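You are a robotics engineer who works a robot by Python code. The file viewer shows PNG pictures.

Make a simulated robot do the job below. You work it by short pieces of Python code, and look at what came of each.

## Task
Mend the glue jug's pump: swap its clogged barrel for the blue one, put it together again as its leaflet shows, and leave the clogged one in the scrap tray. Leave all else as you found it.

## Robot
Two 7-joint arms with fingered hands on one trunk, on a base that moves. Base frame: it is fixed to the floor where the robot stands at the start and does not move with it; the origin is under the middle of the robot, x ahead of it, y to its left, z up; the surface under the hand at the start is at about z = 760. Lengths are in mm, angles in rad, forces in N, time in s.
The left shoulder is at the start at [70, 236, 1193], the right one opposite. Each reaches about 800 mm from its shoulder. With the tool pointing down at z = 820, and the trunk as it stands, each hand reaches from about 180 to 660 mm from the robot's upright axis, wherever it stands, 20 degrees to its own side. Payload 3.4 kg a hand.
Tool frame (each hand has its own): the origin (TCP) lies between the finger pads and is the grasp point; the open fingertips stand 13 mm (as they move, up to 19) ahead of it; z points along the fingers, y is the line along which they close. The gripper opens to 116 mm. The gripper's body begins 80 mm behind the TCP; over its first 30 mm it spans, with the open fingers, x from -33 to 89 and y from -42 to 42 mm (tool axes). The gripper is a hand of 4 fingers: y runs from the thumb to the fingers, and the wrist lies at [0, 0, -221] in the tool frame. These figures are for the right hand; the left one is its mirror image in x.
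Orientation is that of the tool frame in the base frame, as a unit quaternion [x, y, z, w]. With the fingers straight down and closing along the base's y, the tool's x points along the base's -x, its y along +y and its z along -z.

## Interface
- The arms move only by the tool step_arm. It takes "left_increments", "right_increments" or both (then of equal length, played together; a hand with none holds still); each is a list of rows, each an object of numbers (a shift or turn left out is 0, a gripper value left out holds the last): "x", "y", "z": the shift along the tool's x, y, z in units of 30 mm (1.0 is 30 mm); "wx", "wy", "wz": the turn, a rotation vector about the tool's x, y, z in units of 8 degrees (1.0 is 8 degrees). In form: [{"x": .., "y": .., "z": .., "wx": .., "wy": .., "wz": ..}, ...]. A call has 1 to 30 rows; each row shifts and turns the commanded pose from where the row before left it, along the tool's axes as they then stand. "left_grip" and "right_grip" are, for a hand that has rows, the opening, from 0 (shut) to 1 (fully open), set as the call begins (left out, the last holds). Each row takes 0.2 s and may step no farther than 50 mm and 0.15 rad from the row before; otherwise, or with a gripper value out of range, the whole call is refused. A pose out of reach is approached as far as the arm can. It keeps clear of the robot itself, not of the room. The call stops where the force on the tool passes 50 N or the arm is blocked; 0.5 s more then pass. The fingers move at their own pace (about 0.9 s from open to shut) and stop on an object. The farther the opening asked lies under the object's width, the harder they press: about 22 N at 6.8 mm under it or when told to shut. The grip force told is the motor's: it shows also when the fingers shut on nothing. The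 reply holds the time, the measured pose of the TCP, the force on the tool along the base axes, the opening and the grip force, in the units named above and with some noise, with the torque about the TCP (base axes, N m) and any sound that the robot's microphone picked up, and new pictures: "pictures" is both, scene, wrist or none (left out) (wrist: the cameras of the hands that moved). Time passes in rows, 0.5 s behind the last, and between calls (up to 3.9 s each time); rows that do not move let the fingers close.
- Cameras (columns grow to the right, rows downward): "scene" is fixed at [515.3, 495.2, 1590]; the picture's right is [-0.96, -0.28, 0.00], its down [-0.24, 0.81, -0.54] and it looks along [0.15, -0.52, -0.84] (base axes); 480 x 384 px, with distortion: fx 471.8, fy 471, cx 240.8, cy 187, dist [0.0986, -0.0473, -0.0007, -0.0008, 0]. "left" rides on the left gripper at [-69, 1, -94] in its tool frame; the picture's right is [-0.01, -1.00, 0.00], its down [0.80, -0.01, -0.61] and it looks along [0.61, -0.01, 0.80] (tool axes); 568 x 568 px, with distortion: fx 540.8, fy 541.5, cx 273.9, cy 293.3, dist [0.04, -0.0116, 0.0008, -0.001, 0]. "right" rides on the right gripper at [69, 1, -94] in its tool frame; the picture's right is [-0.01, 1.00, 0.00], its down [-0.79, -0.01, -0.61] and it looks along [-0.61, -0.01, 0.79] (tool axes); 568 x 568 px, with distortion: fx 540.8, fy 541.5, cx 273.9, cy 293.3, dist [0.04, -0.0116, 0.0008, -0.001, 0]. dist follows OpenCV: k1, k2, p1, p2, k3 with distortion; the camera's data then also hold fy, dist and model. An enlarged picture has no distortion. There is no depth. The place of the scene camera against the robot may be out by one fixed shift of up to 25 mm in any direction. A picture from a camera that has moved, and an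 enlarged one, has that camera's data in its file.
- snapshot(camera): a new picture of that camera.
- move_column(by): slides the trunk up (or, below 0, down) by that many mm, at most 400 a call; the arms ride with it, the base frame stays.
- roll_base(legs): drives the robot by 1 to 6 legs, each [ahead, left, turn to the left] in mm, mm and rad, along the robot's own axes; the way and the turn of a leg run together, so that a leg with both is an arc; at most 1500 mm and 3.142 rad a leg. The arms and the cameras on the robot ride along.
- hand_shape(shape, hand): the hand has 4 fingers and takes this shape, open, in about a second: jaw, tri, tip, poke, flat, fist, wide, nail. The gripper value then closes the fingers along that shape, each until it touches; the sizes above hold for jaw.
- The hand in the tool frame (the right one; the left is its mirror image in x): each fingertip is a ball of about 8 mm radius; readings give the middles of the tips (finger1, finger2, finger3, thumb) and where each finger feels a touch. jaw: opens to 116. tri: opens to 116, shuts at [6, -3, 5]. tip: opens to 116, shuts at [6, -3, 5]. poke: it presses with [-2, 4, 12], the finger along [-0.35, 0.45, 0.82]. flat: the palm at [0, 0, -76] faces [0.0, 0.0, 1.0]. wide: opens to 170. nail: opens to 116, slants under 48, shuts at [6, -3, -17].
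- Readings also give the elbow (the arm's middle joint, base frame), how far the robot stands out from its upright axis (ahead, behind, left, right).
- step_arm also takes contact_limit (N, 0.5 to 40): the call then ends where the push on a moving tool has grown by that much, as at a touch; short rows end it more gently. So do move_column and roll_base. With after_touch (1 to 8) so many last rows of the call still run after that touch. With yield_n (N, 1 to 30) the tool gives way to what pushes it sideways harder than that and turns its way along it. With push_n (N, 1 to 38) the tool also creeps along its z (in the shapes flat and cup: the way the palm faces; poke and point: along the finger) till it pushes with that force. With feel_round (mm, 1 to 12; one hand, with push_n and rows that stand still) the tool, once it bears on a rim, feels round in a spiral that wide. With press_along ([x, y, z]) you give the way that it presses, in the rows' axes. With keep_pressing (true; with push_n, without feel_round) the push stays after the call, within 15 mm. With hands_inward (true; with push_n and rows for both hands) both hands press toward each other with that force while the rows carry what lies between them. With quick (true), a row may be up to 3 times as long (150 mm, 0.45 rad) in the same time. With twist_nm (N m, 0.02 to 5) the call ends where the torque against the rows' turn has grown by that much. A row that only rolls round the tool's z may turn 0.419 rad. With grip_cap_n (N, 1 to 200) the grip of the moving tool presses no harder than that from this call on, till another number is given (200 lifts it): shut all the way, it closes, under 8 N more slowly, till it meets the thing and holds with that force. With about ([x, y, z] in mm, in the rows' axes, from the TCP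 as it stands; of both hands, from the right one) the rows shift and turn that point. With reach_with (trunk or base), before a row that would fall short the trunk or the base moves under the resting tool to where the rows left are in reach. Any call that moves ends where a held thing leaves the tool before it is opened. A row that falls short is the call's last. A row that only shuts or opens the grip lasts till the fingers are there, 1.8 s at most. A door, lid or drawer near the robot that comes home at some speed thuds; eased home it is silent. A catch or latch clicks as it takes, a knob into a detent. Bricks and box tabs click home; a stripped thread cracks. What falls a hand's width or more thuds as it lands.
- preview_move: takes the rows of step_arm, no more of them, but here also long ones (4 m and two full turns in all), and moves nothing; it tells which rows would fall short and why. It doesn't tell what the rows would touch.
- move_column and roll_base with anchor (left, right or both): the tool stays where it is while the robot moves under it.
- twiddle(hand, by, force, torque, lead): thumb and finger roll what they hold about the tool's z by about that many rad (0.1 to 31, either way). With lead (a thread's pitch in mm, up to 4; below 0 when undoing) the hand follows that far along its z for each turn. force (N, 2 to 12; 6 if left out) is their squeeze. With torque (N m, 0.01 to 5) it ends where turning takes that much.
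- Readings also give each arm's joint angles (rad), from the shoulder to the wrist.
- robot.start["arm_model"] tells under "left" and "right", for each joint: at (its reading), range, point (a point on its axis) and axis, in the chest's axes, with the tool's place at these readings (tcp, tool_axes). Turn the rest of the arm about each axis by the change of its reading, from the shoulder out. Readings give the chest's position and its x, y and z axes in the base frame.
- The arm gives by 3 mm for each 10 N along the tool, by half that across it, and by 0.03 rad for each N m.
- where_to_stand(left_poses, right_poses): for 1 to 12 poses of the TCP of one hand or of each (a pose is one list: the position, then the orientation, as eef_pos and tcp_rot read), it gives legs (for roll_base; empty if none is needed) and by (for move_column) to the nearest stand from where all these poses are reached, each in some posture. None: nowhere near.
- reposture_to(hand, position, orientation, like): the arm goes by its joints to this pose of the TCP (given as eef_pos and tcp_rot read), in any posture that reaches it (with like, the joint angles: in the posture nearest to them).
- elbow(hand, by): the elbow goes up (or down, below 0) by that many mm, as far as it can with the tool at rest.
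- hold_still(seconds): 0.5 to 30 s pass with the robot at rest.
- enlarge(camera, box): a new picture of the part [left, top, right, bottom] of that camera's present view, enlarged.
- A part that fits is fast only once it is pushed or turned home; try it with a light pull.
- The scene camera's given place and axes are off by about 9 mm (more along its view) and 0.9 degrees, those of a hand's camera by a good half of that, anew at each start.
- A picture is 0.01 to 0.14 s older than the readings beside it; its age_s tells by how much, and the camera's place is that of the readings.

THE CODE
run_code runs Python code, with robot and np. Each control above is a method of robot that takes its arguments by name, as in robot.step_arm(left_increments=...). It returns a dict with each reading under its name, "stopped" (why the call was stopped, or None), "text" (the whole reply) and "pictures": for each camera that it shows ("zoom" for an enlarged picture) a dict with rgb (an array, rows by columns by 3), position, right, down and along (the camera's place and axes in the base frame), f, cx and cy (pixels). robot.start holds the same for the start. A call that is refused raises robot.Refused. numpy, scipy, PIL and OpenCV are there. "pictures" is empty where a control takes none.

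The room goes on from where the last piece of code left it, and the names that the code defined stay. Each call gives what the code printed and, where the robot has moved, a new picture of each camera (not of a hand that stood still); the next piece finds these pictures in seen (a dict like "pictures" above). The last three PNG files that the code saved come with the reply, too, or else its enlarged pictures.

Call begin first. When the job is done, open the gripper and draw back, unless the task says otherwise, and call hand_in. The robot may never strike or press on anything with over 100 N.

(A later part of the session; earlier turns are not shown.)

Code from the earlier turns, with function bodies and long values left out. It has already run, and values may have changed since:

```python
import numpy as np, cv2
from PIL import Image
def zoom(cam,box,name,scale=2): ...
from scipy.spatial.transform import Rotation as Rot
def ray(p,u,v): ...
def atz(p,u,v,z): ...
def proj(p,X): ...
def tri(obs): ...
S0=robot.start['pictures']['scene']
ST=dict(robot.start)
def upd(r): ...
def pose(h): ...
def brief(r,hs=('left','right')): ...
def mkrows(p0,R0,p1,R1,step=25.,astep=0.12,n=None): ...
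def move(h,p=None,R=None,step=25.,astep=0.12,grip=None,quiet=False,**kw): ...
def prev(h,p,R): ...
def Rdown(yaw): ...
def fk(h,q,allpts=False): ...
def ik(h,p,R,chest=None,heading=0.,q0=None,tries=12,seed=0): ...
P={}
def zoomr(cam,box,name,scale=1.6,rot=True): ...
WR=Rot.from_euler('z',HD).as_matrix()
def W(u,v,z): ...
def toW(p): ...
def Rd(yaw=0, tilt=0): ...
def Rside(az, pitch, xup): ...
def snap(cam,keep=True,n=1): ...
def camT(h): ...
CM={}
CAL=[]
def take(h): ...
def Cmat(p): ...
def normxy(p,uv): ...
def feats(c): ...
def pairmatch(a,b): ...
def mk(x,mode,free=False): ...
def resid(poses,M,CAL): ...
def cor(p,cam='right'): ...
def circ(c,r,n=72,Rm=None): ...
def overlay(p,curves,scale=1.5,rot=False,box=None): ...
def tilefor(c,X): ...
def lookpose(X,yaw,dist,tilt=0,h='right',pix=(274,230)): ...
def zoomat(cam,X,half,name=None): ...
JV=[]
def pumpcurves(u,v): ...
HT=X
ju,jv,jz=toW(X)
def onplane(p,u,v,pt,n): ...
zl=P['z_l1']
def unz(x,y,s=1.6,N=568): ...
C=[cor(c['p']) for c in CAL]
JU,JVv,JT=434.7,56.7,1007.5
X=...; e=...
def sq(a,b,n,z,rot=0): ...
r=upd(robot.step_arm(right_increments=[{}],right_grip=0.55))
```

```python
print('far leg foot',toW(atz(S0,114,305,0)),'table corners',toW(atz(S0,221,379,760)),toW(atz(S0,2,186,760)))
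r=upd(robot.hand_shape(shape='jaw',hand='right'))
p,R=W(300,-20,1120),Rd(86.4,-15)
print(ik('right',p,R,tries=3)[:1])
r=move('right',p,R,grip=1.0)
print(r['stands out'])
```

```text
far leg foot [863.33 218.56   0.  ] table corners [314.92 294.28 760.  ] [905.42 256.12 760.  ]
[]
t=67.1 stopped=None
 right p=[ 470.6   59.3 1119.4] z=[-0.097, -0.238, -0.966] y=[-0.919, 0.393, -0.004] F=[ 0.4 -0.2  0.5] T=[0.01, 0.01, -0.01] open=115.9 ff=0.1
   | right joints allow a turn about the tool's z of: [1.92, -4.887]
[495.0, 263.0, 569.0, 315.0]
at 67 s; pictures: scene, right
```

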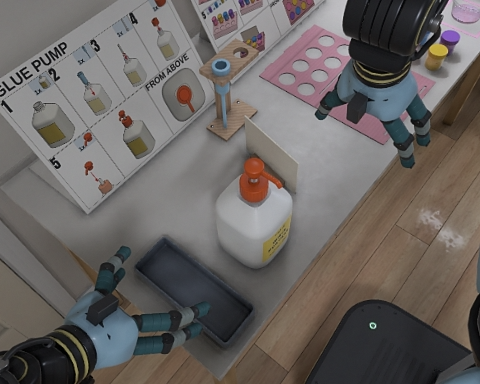

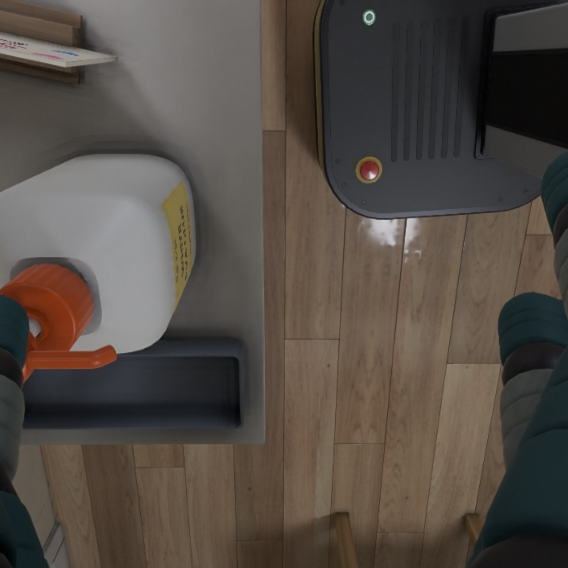

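```python
r=upd(robot.roll_base(legs=[[65,-30,0]]));print(r['stopped'],r['robot x, y, heading'],toW(r['chest position']))
JV=[]
for yaw in(86.4,176.4):
    p,R=lookpose(W(JU,JVv,985),yaw,230)
    r=move('right',p,R,quiet=True)
    take('right')
    JV.append(zoomat('right',W(JU,JVv,985),125))
Image.fromarray(np.hstack([overlay(z,[circ(W(JU,JVv,JT),14),circ(W(JU,JVv,JT-46),24)],1.5) for z in JV])).save('a.png')
for n,p in dict(head=W(390,-200,780),col=W(480,-210,780),blue=W(647,-138,950),blueup=W(647,-138,1150),hole=W(643,-200,1150),jugup=W(435,57,1150),jug=W(435,57,945)).items():
    print(n,ik('right',p,Rd(86.4),tries=3)[:1])
```

```text
None [254.5, 130.3, -0.34] [  70.85  -25.58 1292.5 ]
right cam in tool [68.74, 0.45, -95.77] [2.096, 0.143, -1.977, 1.845, -1.117, 1.155, 1.564]
right cam in tool [70.22, 0.44, -95.9] [1.855, -0.003, -1.812, 1.47, -1.262, 1.367, -0.101]
head [(0.22, [1.35, 0.64, -2.34, 1.88, -2.16, 0.82, 1.61], array([ 401., -327., 1221.]))]
col [(0.58, [1.17, 0.66, -1.98, 1.57, -1.96, 0.94, 1.17], array([ 388., -323., 1190.]))]
blue [(0.67, [1.44, 0.27, -1.78, 0.99, -1.54, 1.3, 0.78], array([ 478., -248., 1251.]))]
blueup [(0.44, [1.86, 0.3, -1.83, 1.05, -1.24, 1.57, 0.78], array([ 468., -252., 1363.]))]
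hole [(0.46, [1.91, 0.47, -1.89, 1.17, -1.23, 1.54, 0.71], array([ 438., -289., 1370.]))]
jugup [(0.43, [2.0, 0.03, -1.72, 1.61, -1.14, 1.43, 1.58], array([ 484., -180., 1401.]))]
jug [(0.41, [1.41, 0.01, -1.8, 1.55, -1.73, 1.34, 1.64], array([ 503., -180., 1242.]))]
at 75 s; pictures: scene, right, left, a.png
```

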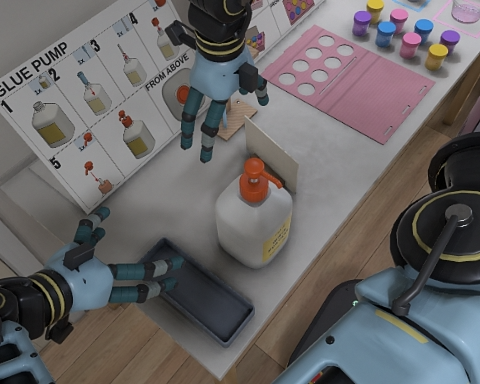

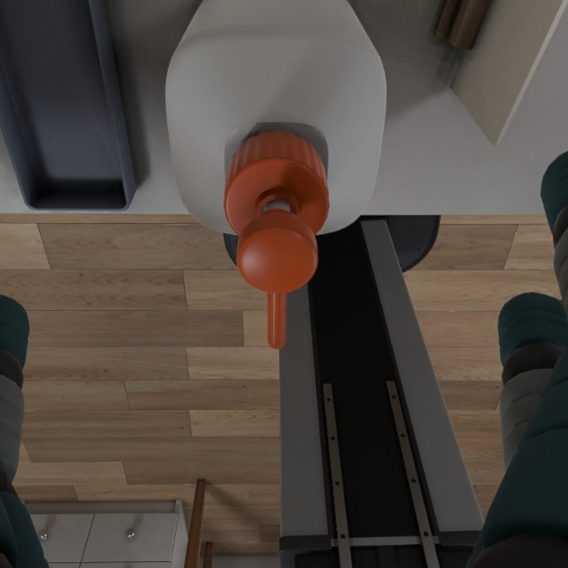

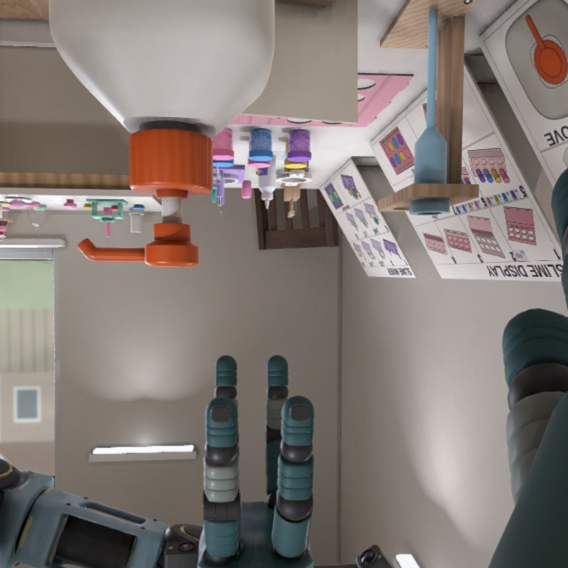

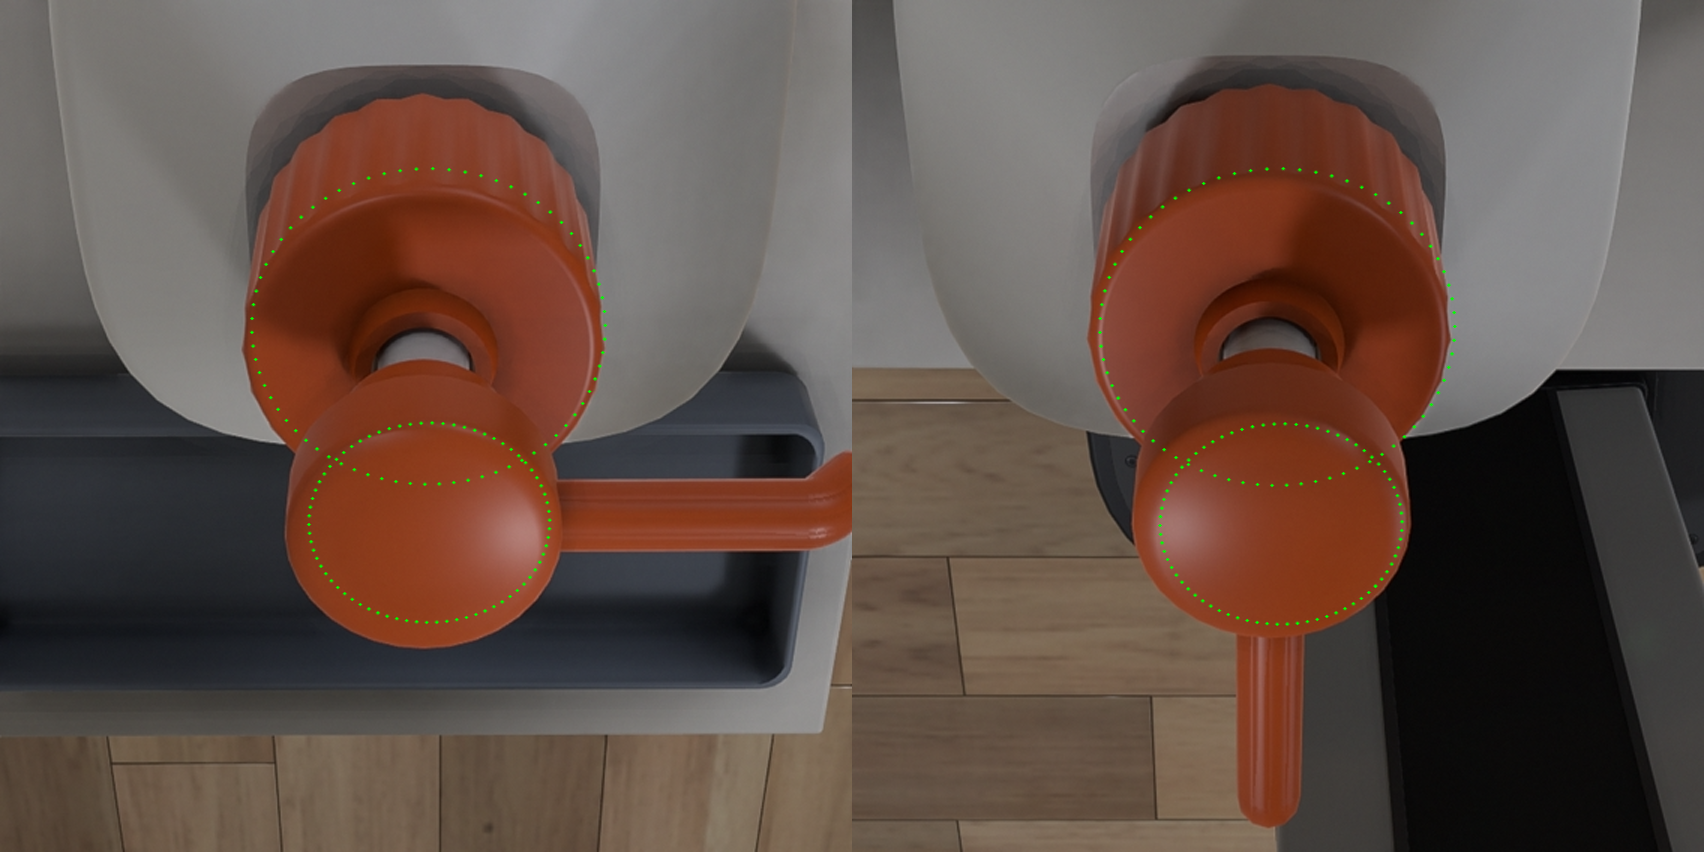

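```python
JU,JVv=435.3,57.8
YW=86.4
def goto(h,p,R,tol=0.4,n=3,**kw):
    r=move(h,p,R,quiet=True,**kw)
    kw.pop('grip',None)
    for i in range(n):
        if r['stopped']:break
        p0,R0=pose(h)
        if np.linalg.norm(p0-p)<tol and np.linalg.norm(Rot.from_matrix(R0.T@R).as_rotvec())<0.005:break
        r=move(h,p,R,quiet=True,**kw)
    show(h,r)
    return r
def show(h,r=None):
    r=r or ST
    p,R=pose(h);Rw=WR.T@R
    print(h,'W',np.round(toW(p),1),'z',np.round(Rw[:,2],3).tolist(),'yaw %.1f'%np.degrees(np.arctan2(-Rw[1,0],-Rw[0,0])),'F',np.round(WR.T@r[h+'_wrist_force'],1),'T',np.round(WR.T@r[h+'_ft_torque'],2),'open',r[h+'_opening'],'ff',r[h+'_finger_force'],'stop',r['stopped'])
    for l in r['text'].split('\n'):
        if not l.startswith(('t:','left_','right_','trunk','robot x','stands','chest','left joints allow','right joints allow')) or 'touch' in l: print('   |',l)
def tips(h):
    p,R=pose(h);return np.array([p+R@np.array(t) for t in ST[h+'_fingertips']])
goto('right',W(JU,JVv,1045),Rd(YW),grip=0.42)
goto('left',W(440,260,1010),Rside(-93.6,37,True),grip=1.0)
r=upd(robot.hold_still(seconds=0.5))
print([toW(t) for t in tips('right')])
P['z_l2']=zoomr('left',[150,170,400,420],'a.png')
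P['z_r3']=zoomr('right',[124,110,424,410],'b.png',1.6,False)
```

```text
right W [ 435.6   56.4 1045. ] z [0.004, 0.005, -1.0] yaw 86.3 F [-0.5  1.   0.6] T [-0.    0.01 -0.01] open 48.4 ff 0.0 stop None
left W [ 440.   260.2 1009.8] z [-0.053, -0.793, -0.607] yaw 86.1 F [ 0.3 -0.1  0.3] T [-0.01  0.01  0.  ] open 169.4 ff 0.0 stop None
[array([ 402.44,   39.63, 1039.5 ]), array([ 404.96,   76.94, 1040.99]), array([ 469.07,   73.45, 1040.8 ]), array([ 467.35,   36.19, 1039.92])]
at 83 s; pictures: scene, right, left, a.png, b.png
```

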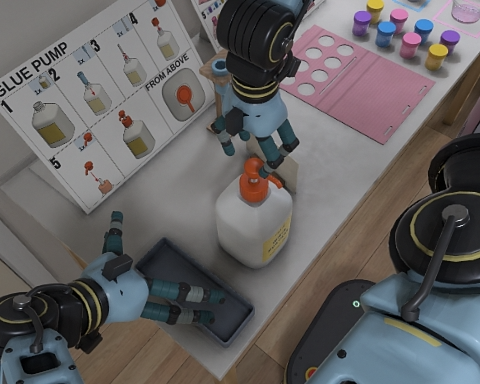

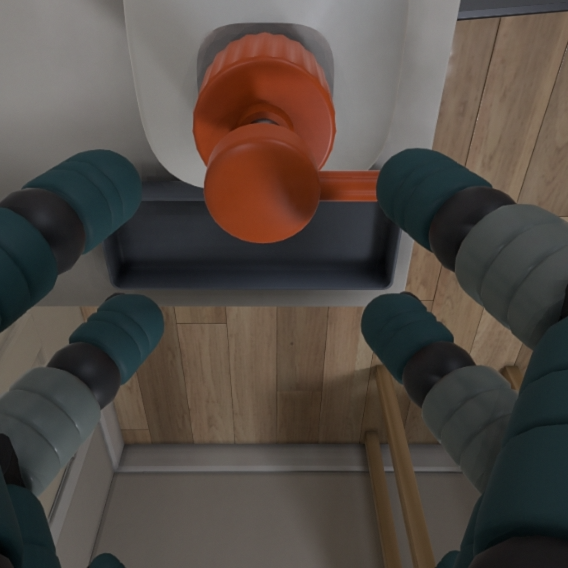

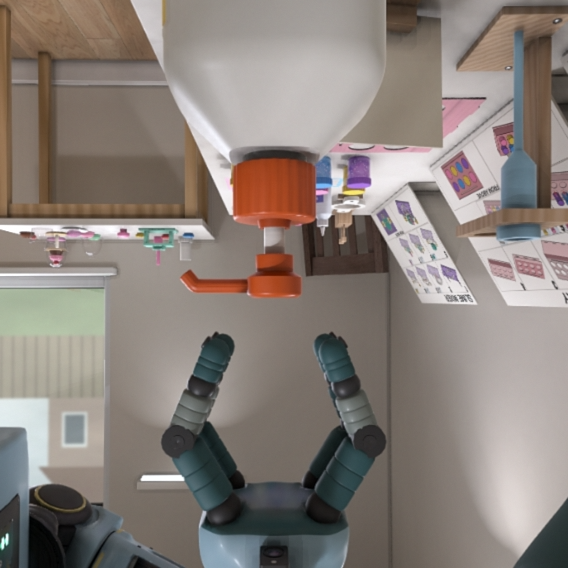

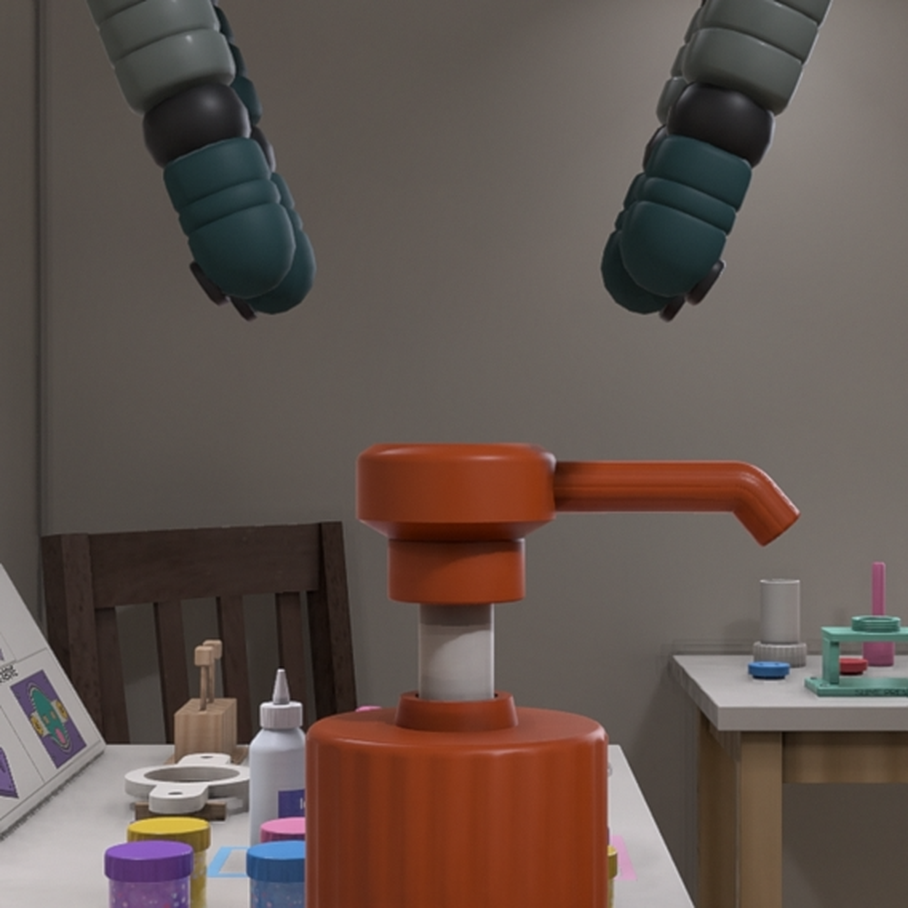

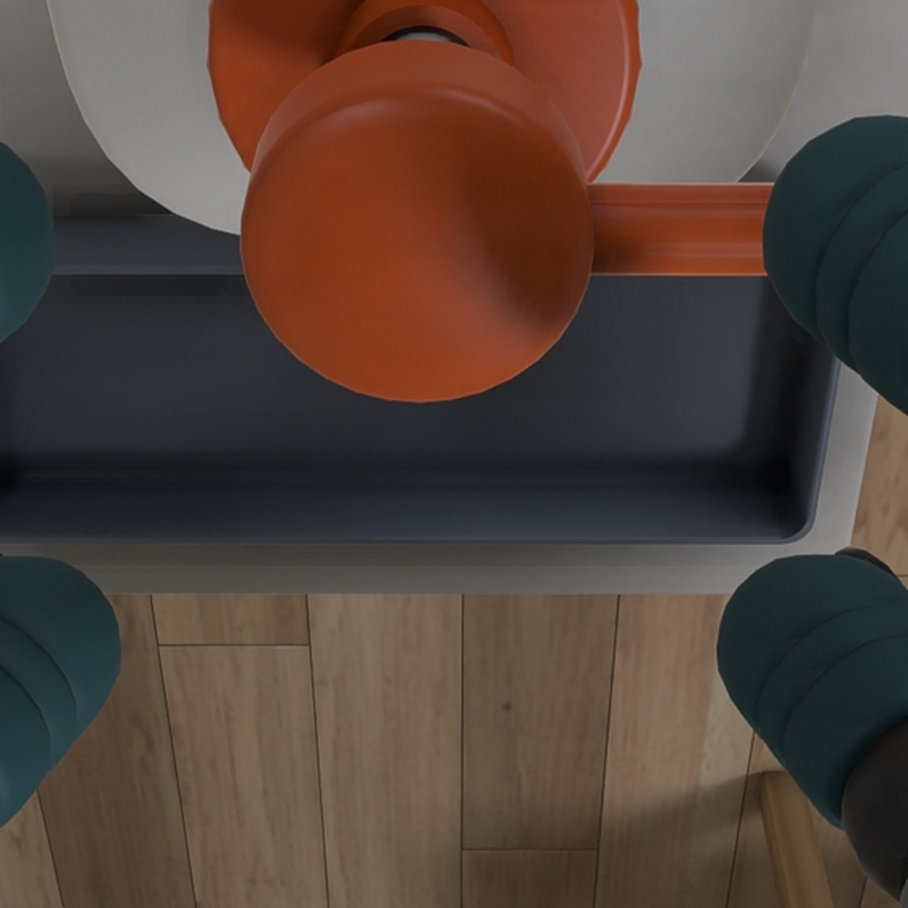

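```python
JT=1009.5
def ballcurve(p,c,r):
    d=c-p['position'];L=np.linalg.norm(d);d/=L
    a=np.cross(d,[0,0,1.]);a/=np.linalg.norm(a);b=np.cross(d,a)
    return circ(c-d*r*r/L,r*np.sqrt(1-r*r/L/L),48,np.stack([a,b,d],1))
def tcp_from_cam(p,h='right'):
    R=Cmat(p)@CM[h][1].T
    return np.array(p['position'])-R@np.array([69. if h=='right' else -69.,1,-94]),R
raw=snap('right',False);pc=cor(raw)
p,R=pose('right');p2,R2=tcp_from_cam(raw);print(toW(p),toW(p2))
nom=np.array([[19,32.2,5],[-19,32.2,5],[-19,-32.2,5],[19,-32.2,5]])
a=overlay(pc,[ballcurve(pc,p2+R2@t,8.3) for t in nom]+[circ(W(JU,JVv,JT-1.5),16)],2,box=[0,80,568,400])
Image.fromarray(a).save('a.png')
for dv in(1,1,1,-1,-1,-1):
    p,R=pose('right');r=move('right',p+WR@np.array([0,dv,0]),quiet=True);print(dv,toW(pose('right')[0]),toW(tcp_from_cam(snap('right',False))[0]))
```

```text
[ 435.53   56.48 1045.3 ] [ 434.18   58.31 1046.31]
1 [ 434.14   58.64 1046.6 ] [ 433.99   58.07 1047.11]
1 [ 434.38   59.15 1046.1 ] [ 434.22   58.59 1046.62]
1 [ 433.55   61.19 1046.6 ] [ 434.     60.2  1047.42]
-1 [ 433.49   59.57 1045.5 ] [ 434.23   60.56 1046.91]
-1 [ 433.21   57.35 1044.9 ] [ 434.4    56.83 1045.77]
-1 [ 433.12   57.   1045.9 ] [ 434.06   56.37 1045.86]
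at 86 s; pictures: scene, a.png
```

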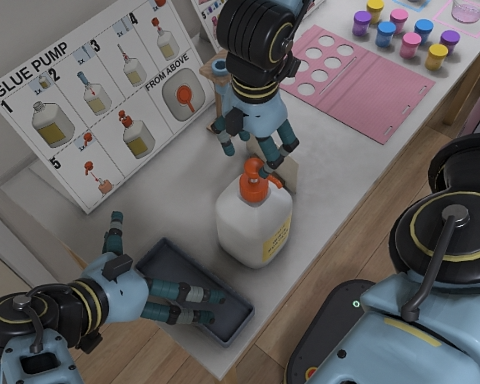

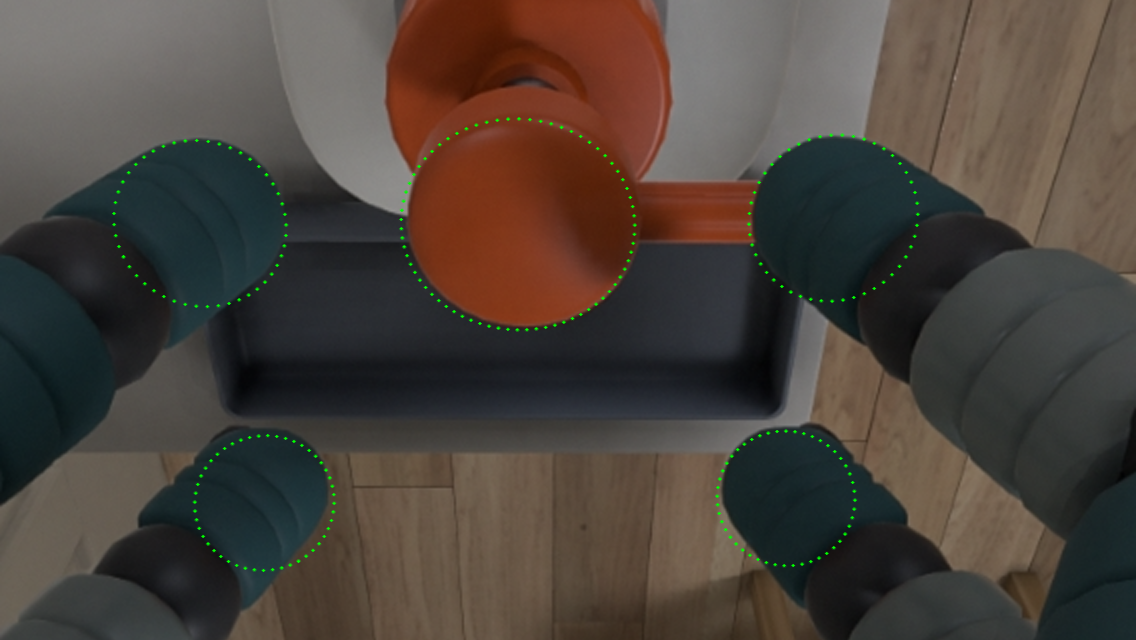

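```python
def refine(h):
    # average the TCP reading with the pose carried by the camera picture
    p2,R2=tcp_from_cam(snap(h,False),h);p,R=pose(h)
    ST[h+'_eef_pos']=(0.4*p+0.6*p2).tolist()
    ST[h+'_tcp_rot']=Rot.from_matrix(np.array([R,R2])).mean().as_quat().tolist()
def goto(h,p,R,tol=0.9,n=1,**kw):
    r=move(h,p,R,quiet=True,**kw)
    kw.pop('grip',None)
    refine(h)
    for i in range(n):
        if r['stopped']:break
        p0,R0=pose(h)
        if np.linalg.norm(p0-p)<tol and np.linalg.norm(Rot.from_matrix(R0.T@R).as_rotvec())<0.008:break
        r=move(h,p,R,quiet=True,**kw);refine(h)
    show(h,r)
    return r
RL=Rside(-93.6,30,True)
LH=W(JU+1.3,JVv+20,846)
r=goto('left',LH-RL[:,2]*120,RL)
r=goto('left',LH,RL,contact_limit=5,step=10)
print(r['left_fingertips'],toW(r['left_elbow']))
zoom('scene',[130,130,330,320],'a.png')
```

```text
left W [442.3 180.6 905.4] z [-0.055, -0.865, -0.499] yaw 86.5 F [-0.9  0.  -0.1] T [-0.01  0.02  0.01] open 169.4 ff 0.0 stop None
left W [436.3  78.1 846.4] z [-0.056, -0.865, -0.499] yaw 86.6 F [-0.3 -0.6  0.3] T [ 0.04 -0.02  0.01] open 169.4 ff 0.0 stop None
[[-18.7, 92.7, -12.2], [18.8, 94.0, -13.1], [18.8, -94.1, -12.5], [-18.6, -95.1, -14.5]] [ 271.88  410.49 1157.1 ]
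at 94 s; pictures: scene, left, a.png
```

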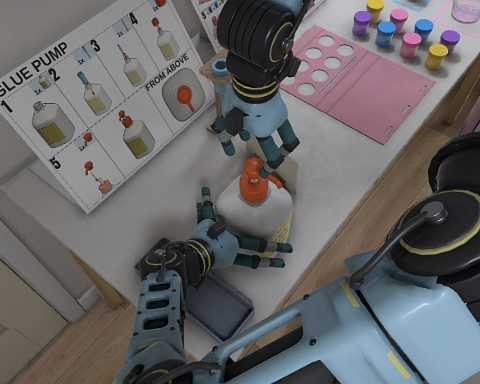

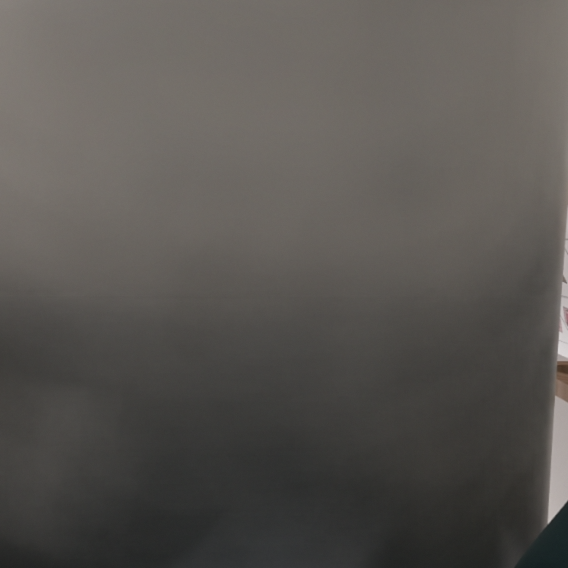

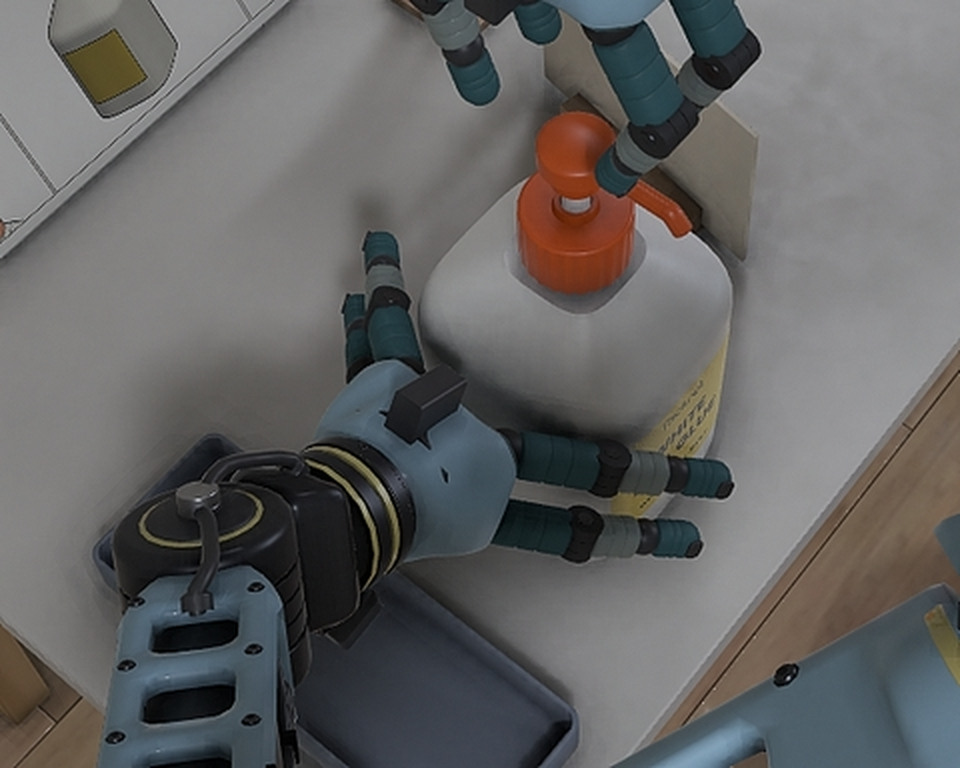

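```python
def grip(h,g,n=3,**kw):
    r=upd(robot.step_arm(**{h+'_increments':[{}]*n,h+'_grip':g},**kw));show(h,r);print('  tips',r[h+'_fingertips']);return r
b0=snap('right',False)['rgb']
grip('left',0.8)
grip('left',0.0,n=6,grip_cap_n=6)
r=grip('left',0.0,n=4,grip_cap_n=22)
print([k for k in r])
b1=snap('right',False)['rgb']
Image.fromarray(np.hstack([b0,b1,cv2.absdiff(b0,b1)*3])).save('b.png')
zoom('scene',[130,130,330,320],'a.png')
```

```text
left W [436.8  77.7 847. ] z [-0.054, -0.864, -0.5] yaw 86.5 F [-2.2  1.9  0.4] T [-0.03 -0.03 -0.01] open 132.6 ff 0.0 stop None
   | left_touch: [-, [21.8, 49.4, -45.4], -, -]
  tips [[-19.7, 76.6, -0.5], [19.4, 77.7, -2.2], [19.0, -75.7, -1.2], [-18.8, -76.9, -0.9]]
left W [437.   78.2 847. ] z [-0.054, -0.864, -0.5] yaw 86.5 F [-0.1  3.   2. ] T [ 0.02  0.01 -0.01] open 121.8 ff 4.7 stop None
   | left_touch: [[-17.4, 59.9, 7.0], [19.6, 58.8, -16.3], [21.0, -59.2, -15.4], [-17.2, -59.3, 7.0]]
  tips [[-19.1, 67.0, 4.2], [18.7, 72.0, -0.4], [18.7, -70.6, 1.0], [-18.4, -64.6, 4.8]]
left W [437.5  78.7 846.5] z [-0.051, -0.865, -0.499] yaw 86.6 F [-0.5  3.8  2.3] T [-0.04 -0.    0.05] open 116.9 ff 12.5 stop None
   | left_touch: [[-18.4, 60.4, 7.2], [20.3, 59.4, -16.5], [20.1, -57.8, -13.9], [-17.9, -58.0, 7.4]]
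  tips [[-19.1, 64.8, 4.9], [19.6, 71.0, 0.6], [19.3, -68.9, 1.5], [-18.7, -63.2, 5.4]]
['stopped', 'text', 't', 'left_eef_pos', 'left_tcp_rot', 'left_wrist_force', 'left_mean force', 'left_ft_torque', 'left_opening', 'left_finger_force', 'left_shape', 'left_fingertips', 'left_touch', 'left_joint angles', 'left_elbow', 'right_eef_pos', 'right_tcp_rot', 'right_wrist_force', 'right_mean force', 'right_ft_torque', 'right_opening', 'right_finger_force', 'right_shape', 'right_fingertips', 'right_joint angles', 'right_elbow', "left joints allow a turn about the tool's z of", 'trunk travel left (down, up)', 'robot x, y, heading', 'stands out', 'chest position', 'chest axes', 'pictures']
at 99 s; pictures: scene, left, b.png, a.png
```

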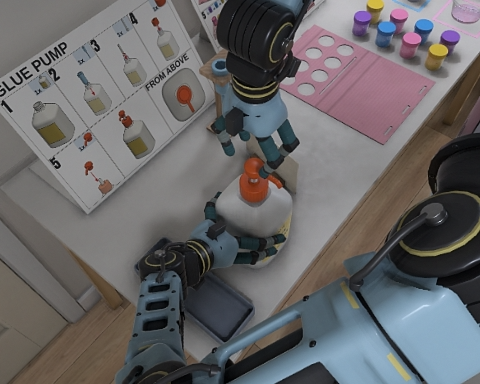

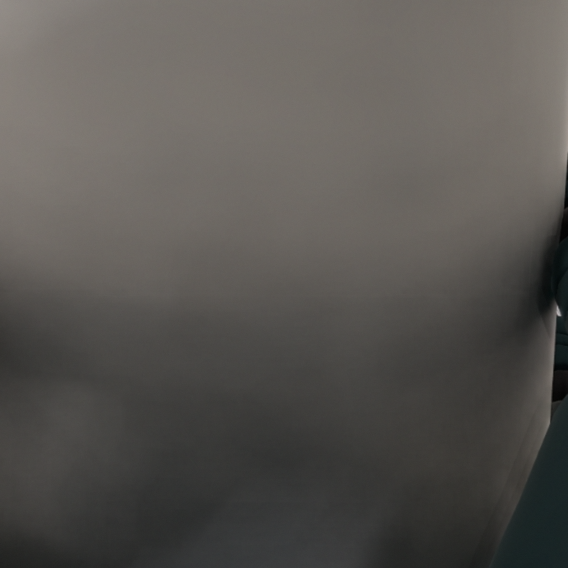

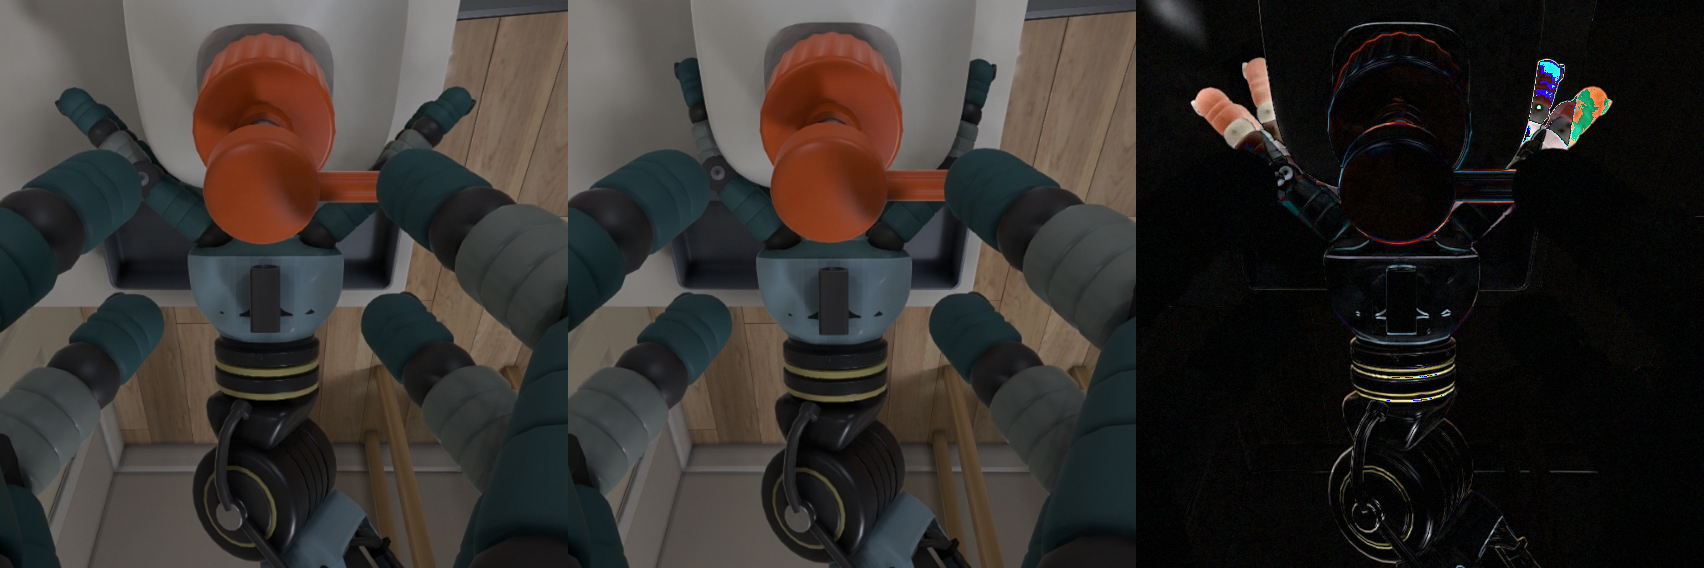

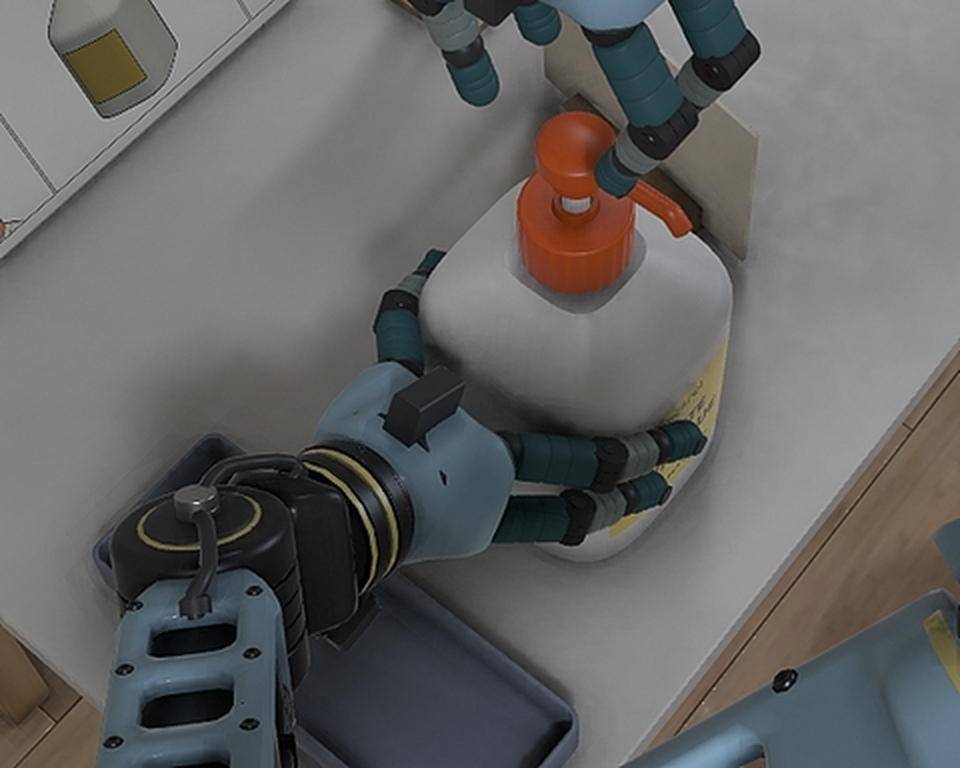

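```python
r=goto('right',W(JU,JVv,1005.5),Rd(YW),contact_limit=4,step=8)
raw=snap('right',False);pc=cor(raw);p2,R2=tcp_from_cam(raw)
a=overlay(pc,[circ(p2+R2@np.array([0,0,p2[2]-(JT-1.5)]),16)],2,box=[0,80,568,420])
Image.fromarray(a).save('a.png')
zoom('scene',[215,125,305,215],'b.png')
```

```text
right W [ 433.6   58.4 1006.1] z [0.006, -0.008, -1.0] yaw 86.5 F [-0.1 -0.3 -0.5] T [-0.01  0.02 -0.04] open 48.4 ff 0.1 stop None
   | left_touch: [[-18.0, 60.2, 6.8], [20.4, 60.0, -14.9], [20.3, -58.4, -14.4], [-17.9, -58.3, 7.0]]
at 102 s; pictures: scene, right, left, a.png, b.png
```

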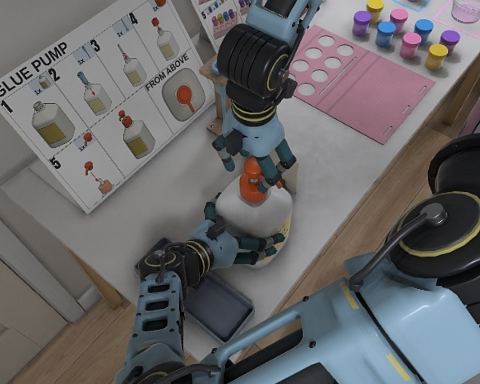

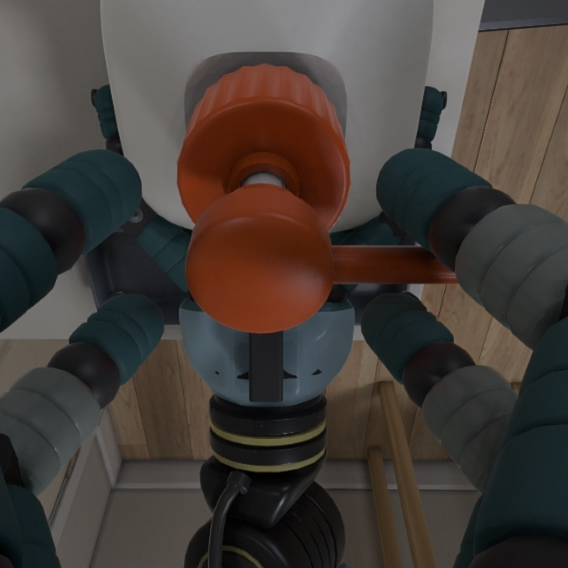

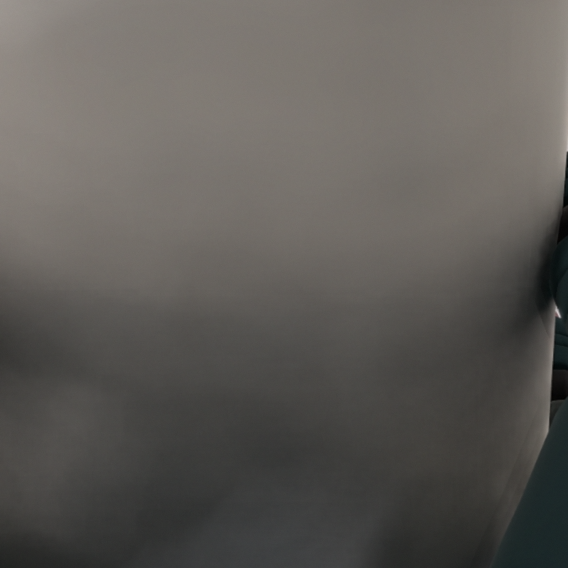

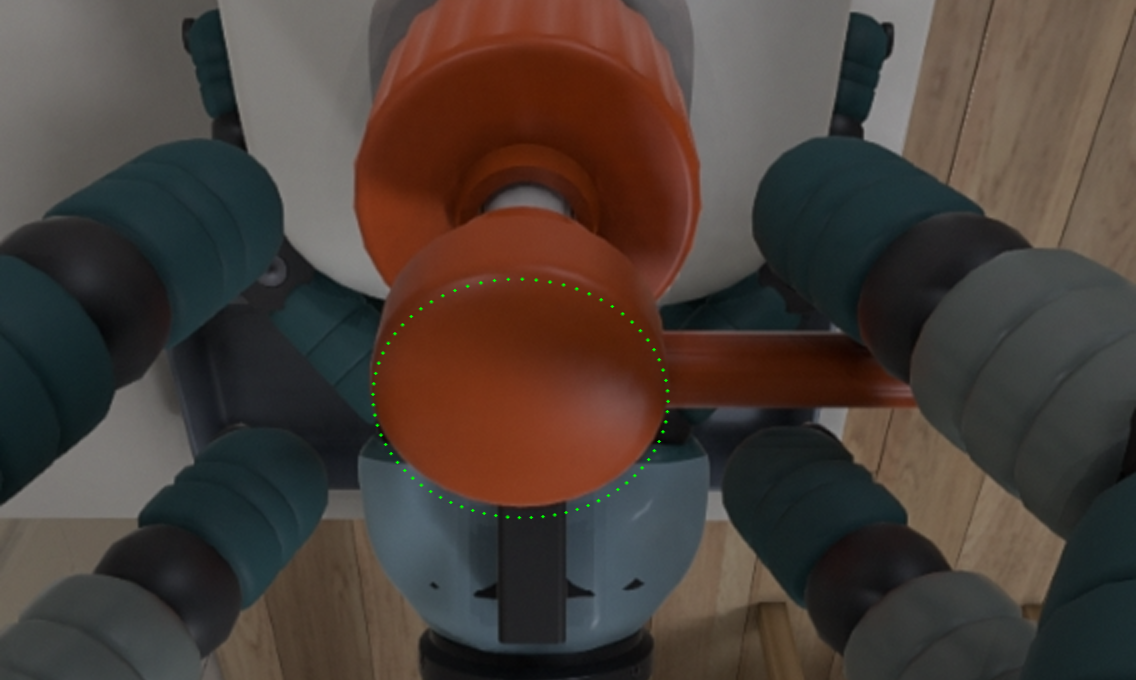

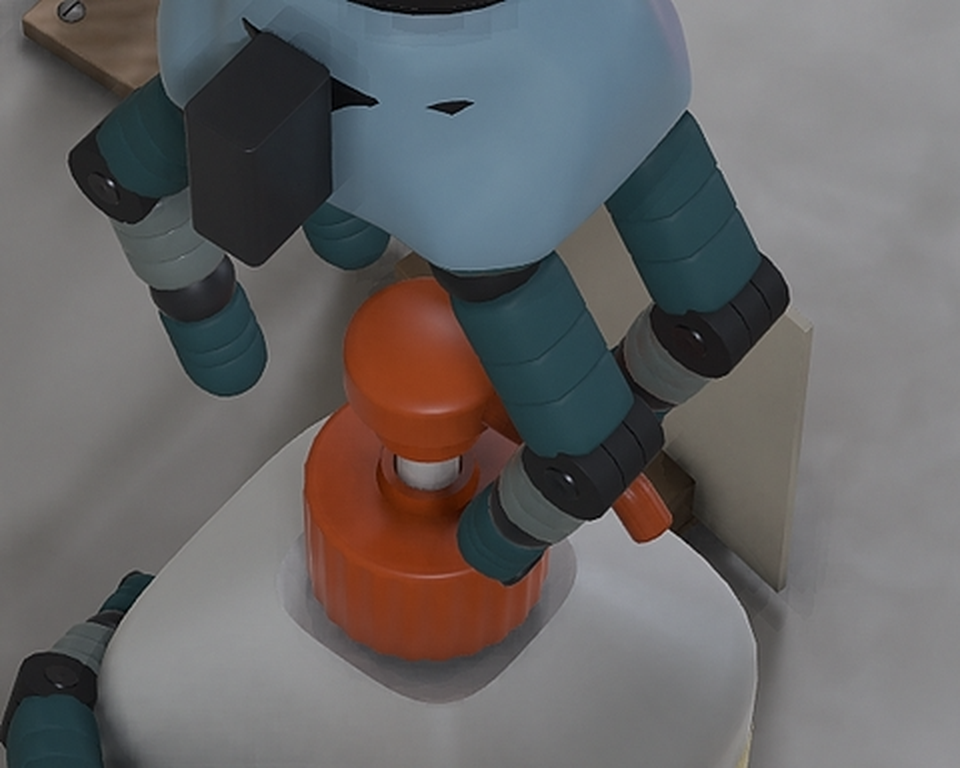

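```python
def rel(h,d,n=1,rot=0.,**kw):
    # shift d (work axes) and turn rot (deg, about the vertical), in n rows
    p,R=pose(h);R1=Rot.from_euler('z',rot,degrees=True).as_matrix()@R
    rows=mkrows(p,R,p+WR@np.array(d,float),R1,n=n)
    g=kw.pop('grip',None)
    if g is not None:kw[h+'_grip']=g
    q=kw.pop('quiet',False)
    r=upd(robot.step_arm(**{h+'_increments':rows},**kw));refine(h)
    if not q or r['stopped']:show(h,r)
    return r
def show(h,r=None):
    r=r or ST
    p,R=pose(h);Rw=WR.T@R
    F=r.get(h+'_mean force',r[h+'_wrist_force'])
    print(h,'W',np.round(toW(p),1),'z',np.round(Rw[:,2],3).tolist(),'yaw %.1f'%np.degrees(np.arctan2(-Rw[1,0],-Rw[0,0])),'F',np.round(WR.T@F,1),'T',np.round(WR.T@r[h+'_ft_torque'],2),'open',r[h+'_opening'],'ff',r[h+'_finger_force'],'stop',r['stopped'])
    for l in r['text'].split('\n'):
        if not l.startswith(('t:','left_','right_','trunk','robot x','stands','chest','left joints allow','right joints allow')) or l.startswith(h+'_touch'): print('   |',l)
rel('right',[0.3,-0.8,0])
grip('right',0.0,n=8,grip_cap_n=6)
grip('right',0.0,n=4,grip_cap_n=22)
refine('right');HEADGRASP=pose('right');show('right')
zoom('scene',[215,125,305,215],'b.png')
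```

```text
right W [ 433.5   58.3 1006.2] z [0.006, -0.008, -1.0] yaw 86.5 F [0.  0.  0.5] T [0.   0.   0.01] open 48.4 ff 0.0 stop None
right W [ 434.9   57.7 1006.2] z [0.006, -0.009, -1.0] yaw 86.6 F [ 0.1 -0.2 -0.1] T [ 0.   -0.04  0.01] open 7.6 ff 4.5 stop None
   | right_touch: [[12.8, 9.4, 4.0], [-14.3, 9.3, 4.5], [-13.6, -7.5, 4.5], [14.2, -6.3, 4.6]]
  tips [[18.8, 11.9, 4.5], [-18.5, 12.9, 4.4], [-18.7, -12.6, 5.3], [18.6, -9.8, 4.2]]
right W [ 434.6   57.9 1006. ] z [0.004, -0.008, -1.0] yaw 86.4 F [-0.7 -0.7  0.1] T [-0.   -0.02 -0.01] open 7.0 ff 15.7 stop None
   | right_touch: [[13.9, 6.4, 3.2], [-14.7, 7.5, 2.4], [-14.8, -7.7, 3.8], [16.0, -1.9, 2.0]]
  tips [[18.6, 9.2, 3.3], [-18.6, 10.2, 2.7], [-19.4, -9.9, 3.8], [20.0, -5.8, 2.3]]
right W [ 434.4   58.3 1006.2] z [0.005, -0.008, -1.0] yaw 86.5 F [-0.7 -0.7  0.1] T [-0.   -0.02 -0.01] open 7.0 ff 15.7 stop None
   | right_touch: [[13.9, 6.4, 3.2], [-14.7, 7.5, 2.4], [-14.8, -7.7, 3.8], [16.0, -1.9, 2.0]]
at 107 s; pictures: scene, right, b.png
```

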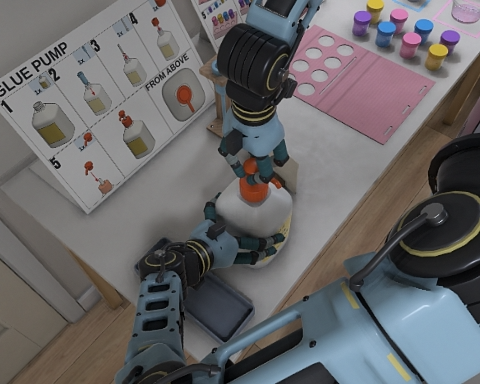

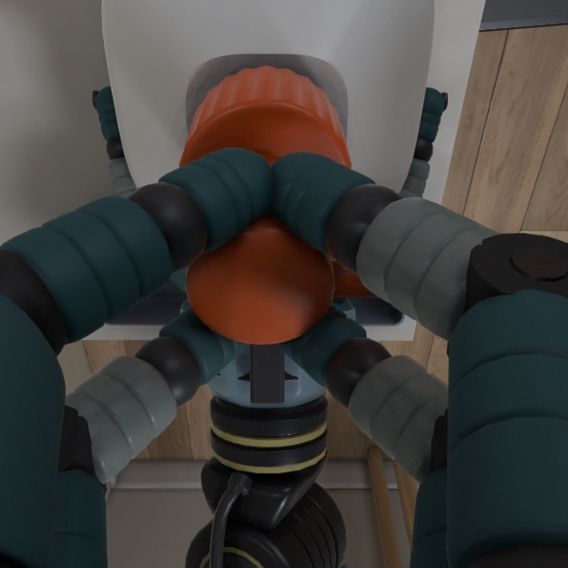

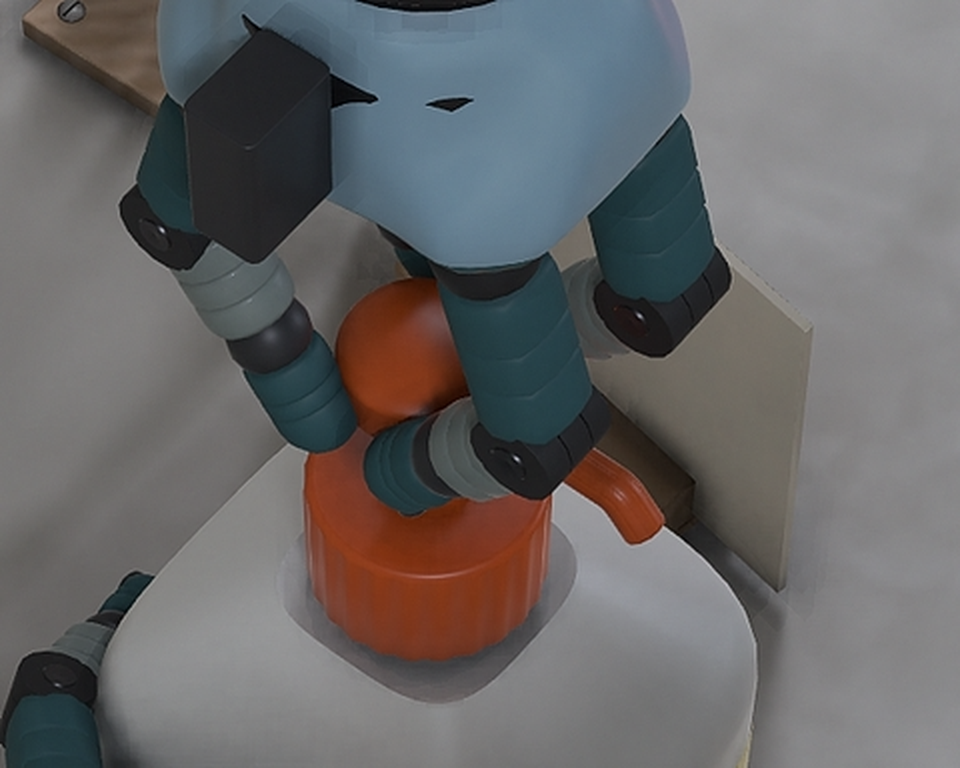

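```python
for i in range(4):
    r=rel('right',[0,0,3],n=3,contact_limit=25)
    print('   left F',WR.T@r['left_wrist_force'])
    if r['stopped']:break
zoom('scene',[215,125,305,215],'b.png')
```

```text
right W [ 435.6   57.9 1009.5] z [0.005, -0.008, -1.0] yaw 86.4 F [-1.3 -0.7 -1.3] T [-0.01  0.03  0.05] open 6.3 ff 22.0 stop None
   | right_touch: [[15.0, 6.5, 3.0], [-14.0, 5.4, 3.2], [-14.2, -7.0, 2.8], [16.1, -2.0, 2.5]]
   left F [-0.43  4.52  1.4 ]
right W [ 435.7   56.8 1012.3] z [0.005, -0.008, -1.0] yaw 86.4 F [-2.   0.5 -1.2] T [-0.    0.04  0.03] open 5.9 ff 16.7 stop None
   | right_touch: [[15.3, 5.8, 2.4], [-13.5, 5.8, 2.4], [-14.1, -6.6, 3.0], [16.2, -2.1, 1.2]]
   left F [0.21 4.21 0.7 ]
right W [ 435.1   57.5 1015.1] z [0.004, -0.01, -1.0] yaw 86.5 F [-2.2 -0.8 -3. ] T [ 0.05  0.02 -0.03] open 5.7 ff 21.9 stop None
   | right_touch: [[15.1, 5.7, 3.0], [-13.9, 5.7, 3.1], [-13.6, -7.4, 3.3], [16.0, -1.5, 0.9]]
   left F [-0.15  4.93  2.  ]
right W [ 435.5   56.  1017.7] z [0.005, -0.01, -1.0] yaw 86.5 F [-2.3 -0.8 -3.3] T [-0.02  0.02  0.  ] open 4.7 ff 22.4 stop None
   | right_touch: [[14.9, 6.3, 2.9], [-13.9, 6.2, 2.7], [-14.0, -6.8, 2.9], [17.6, -1.8, 2.2]]
   left F [-0.02  4.87  1.6 ]
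at 112 s; pictures: scene, right, b.png
```

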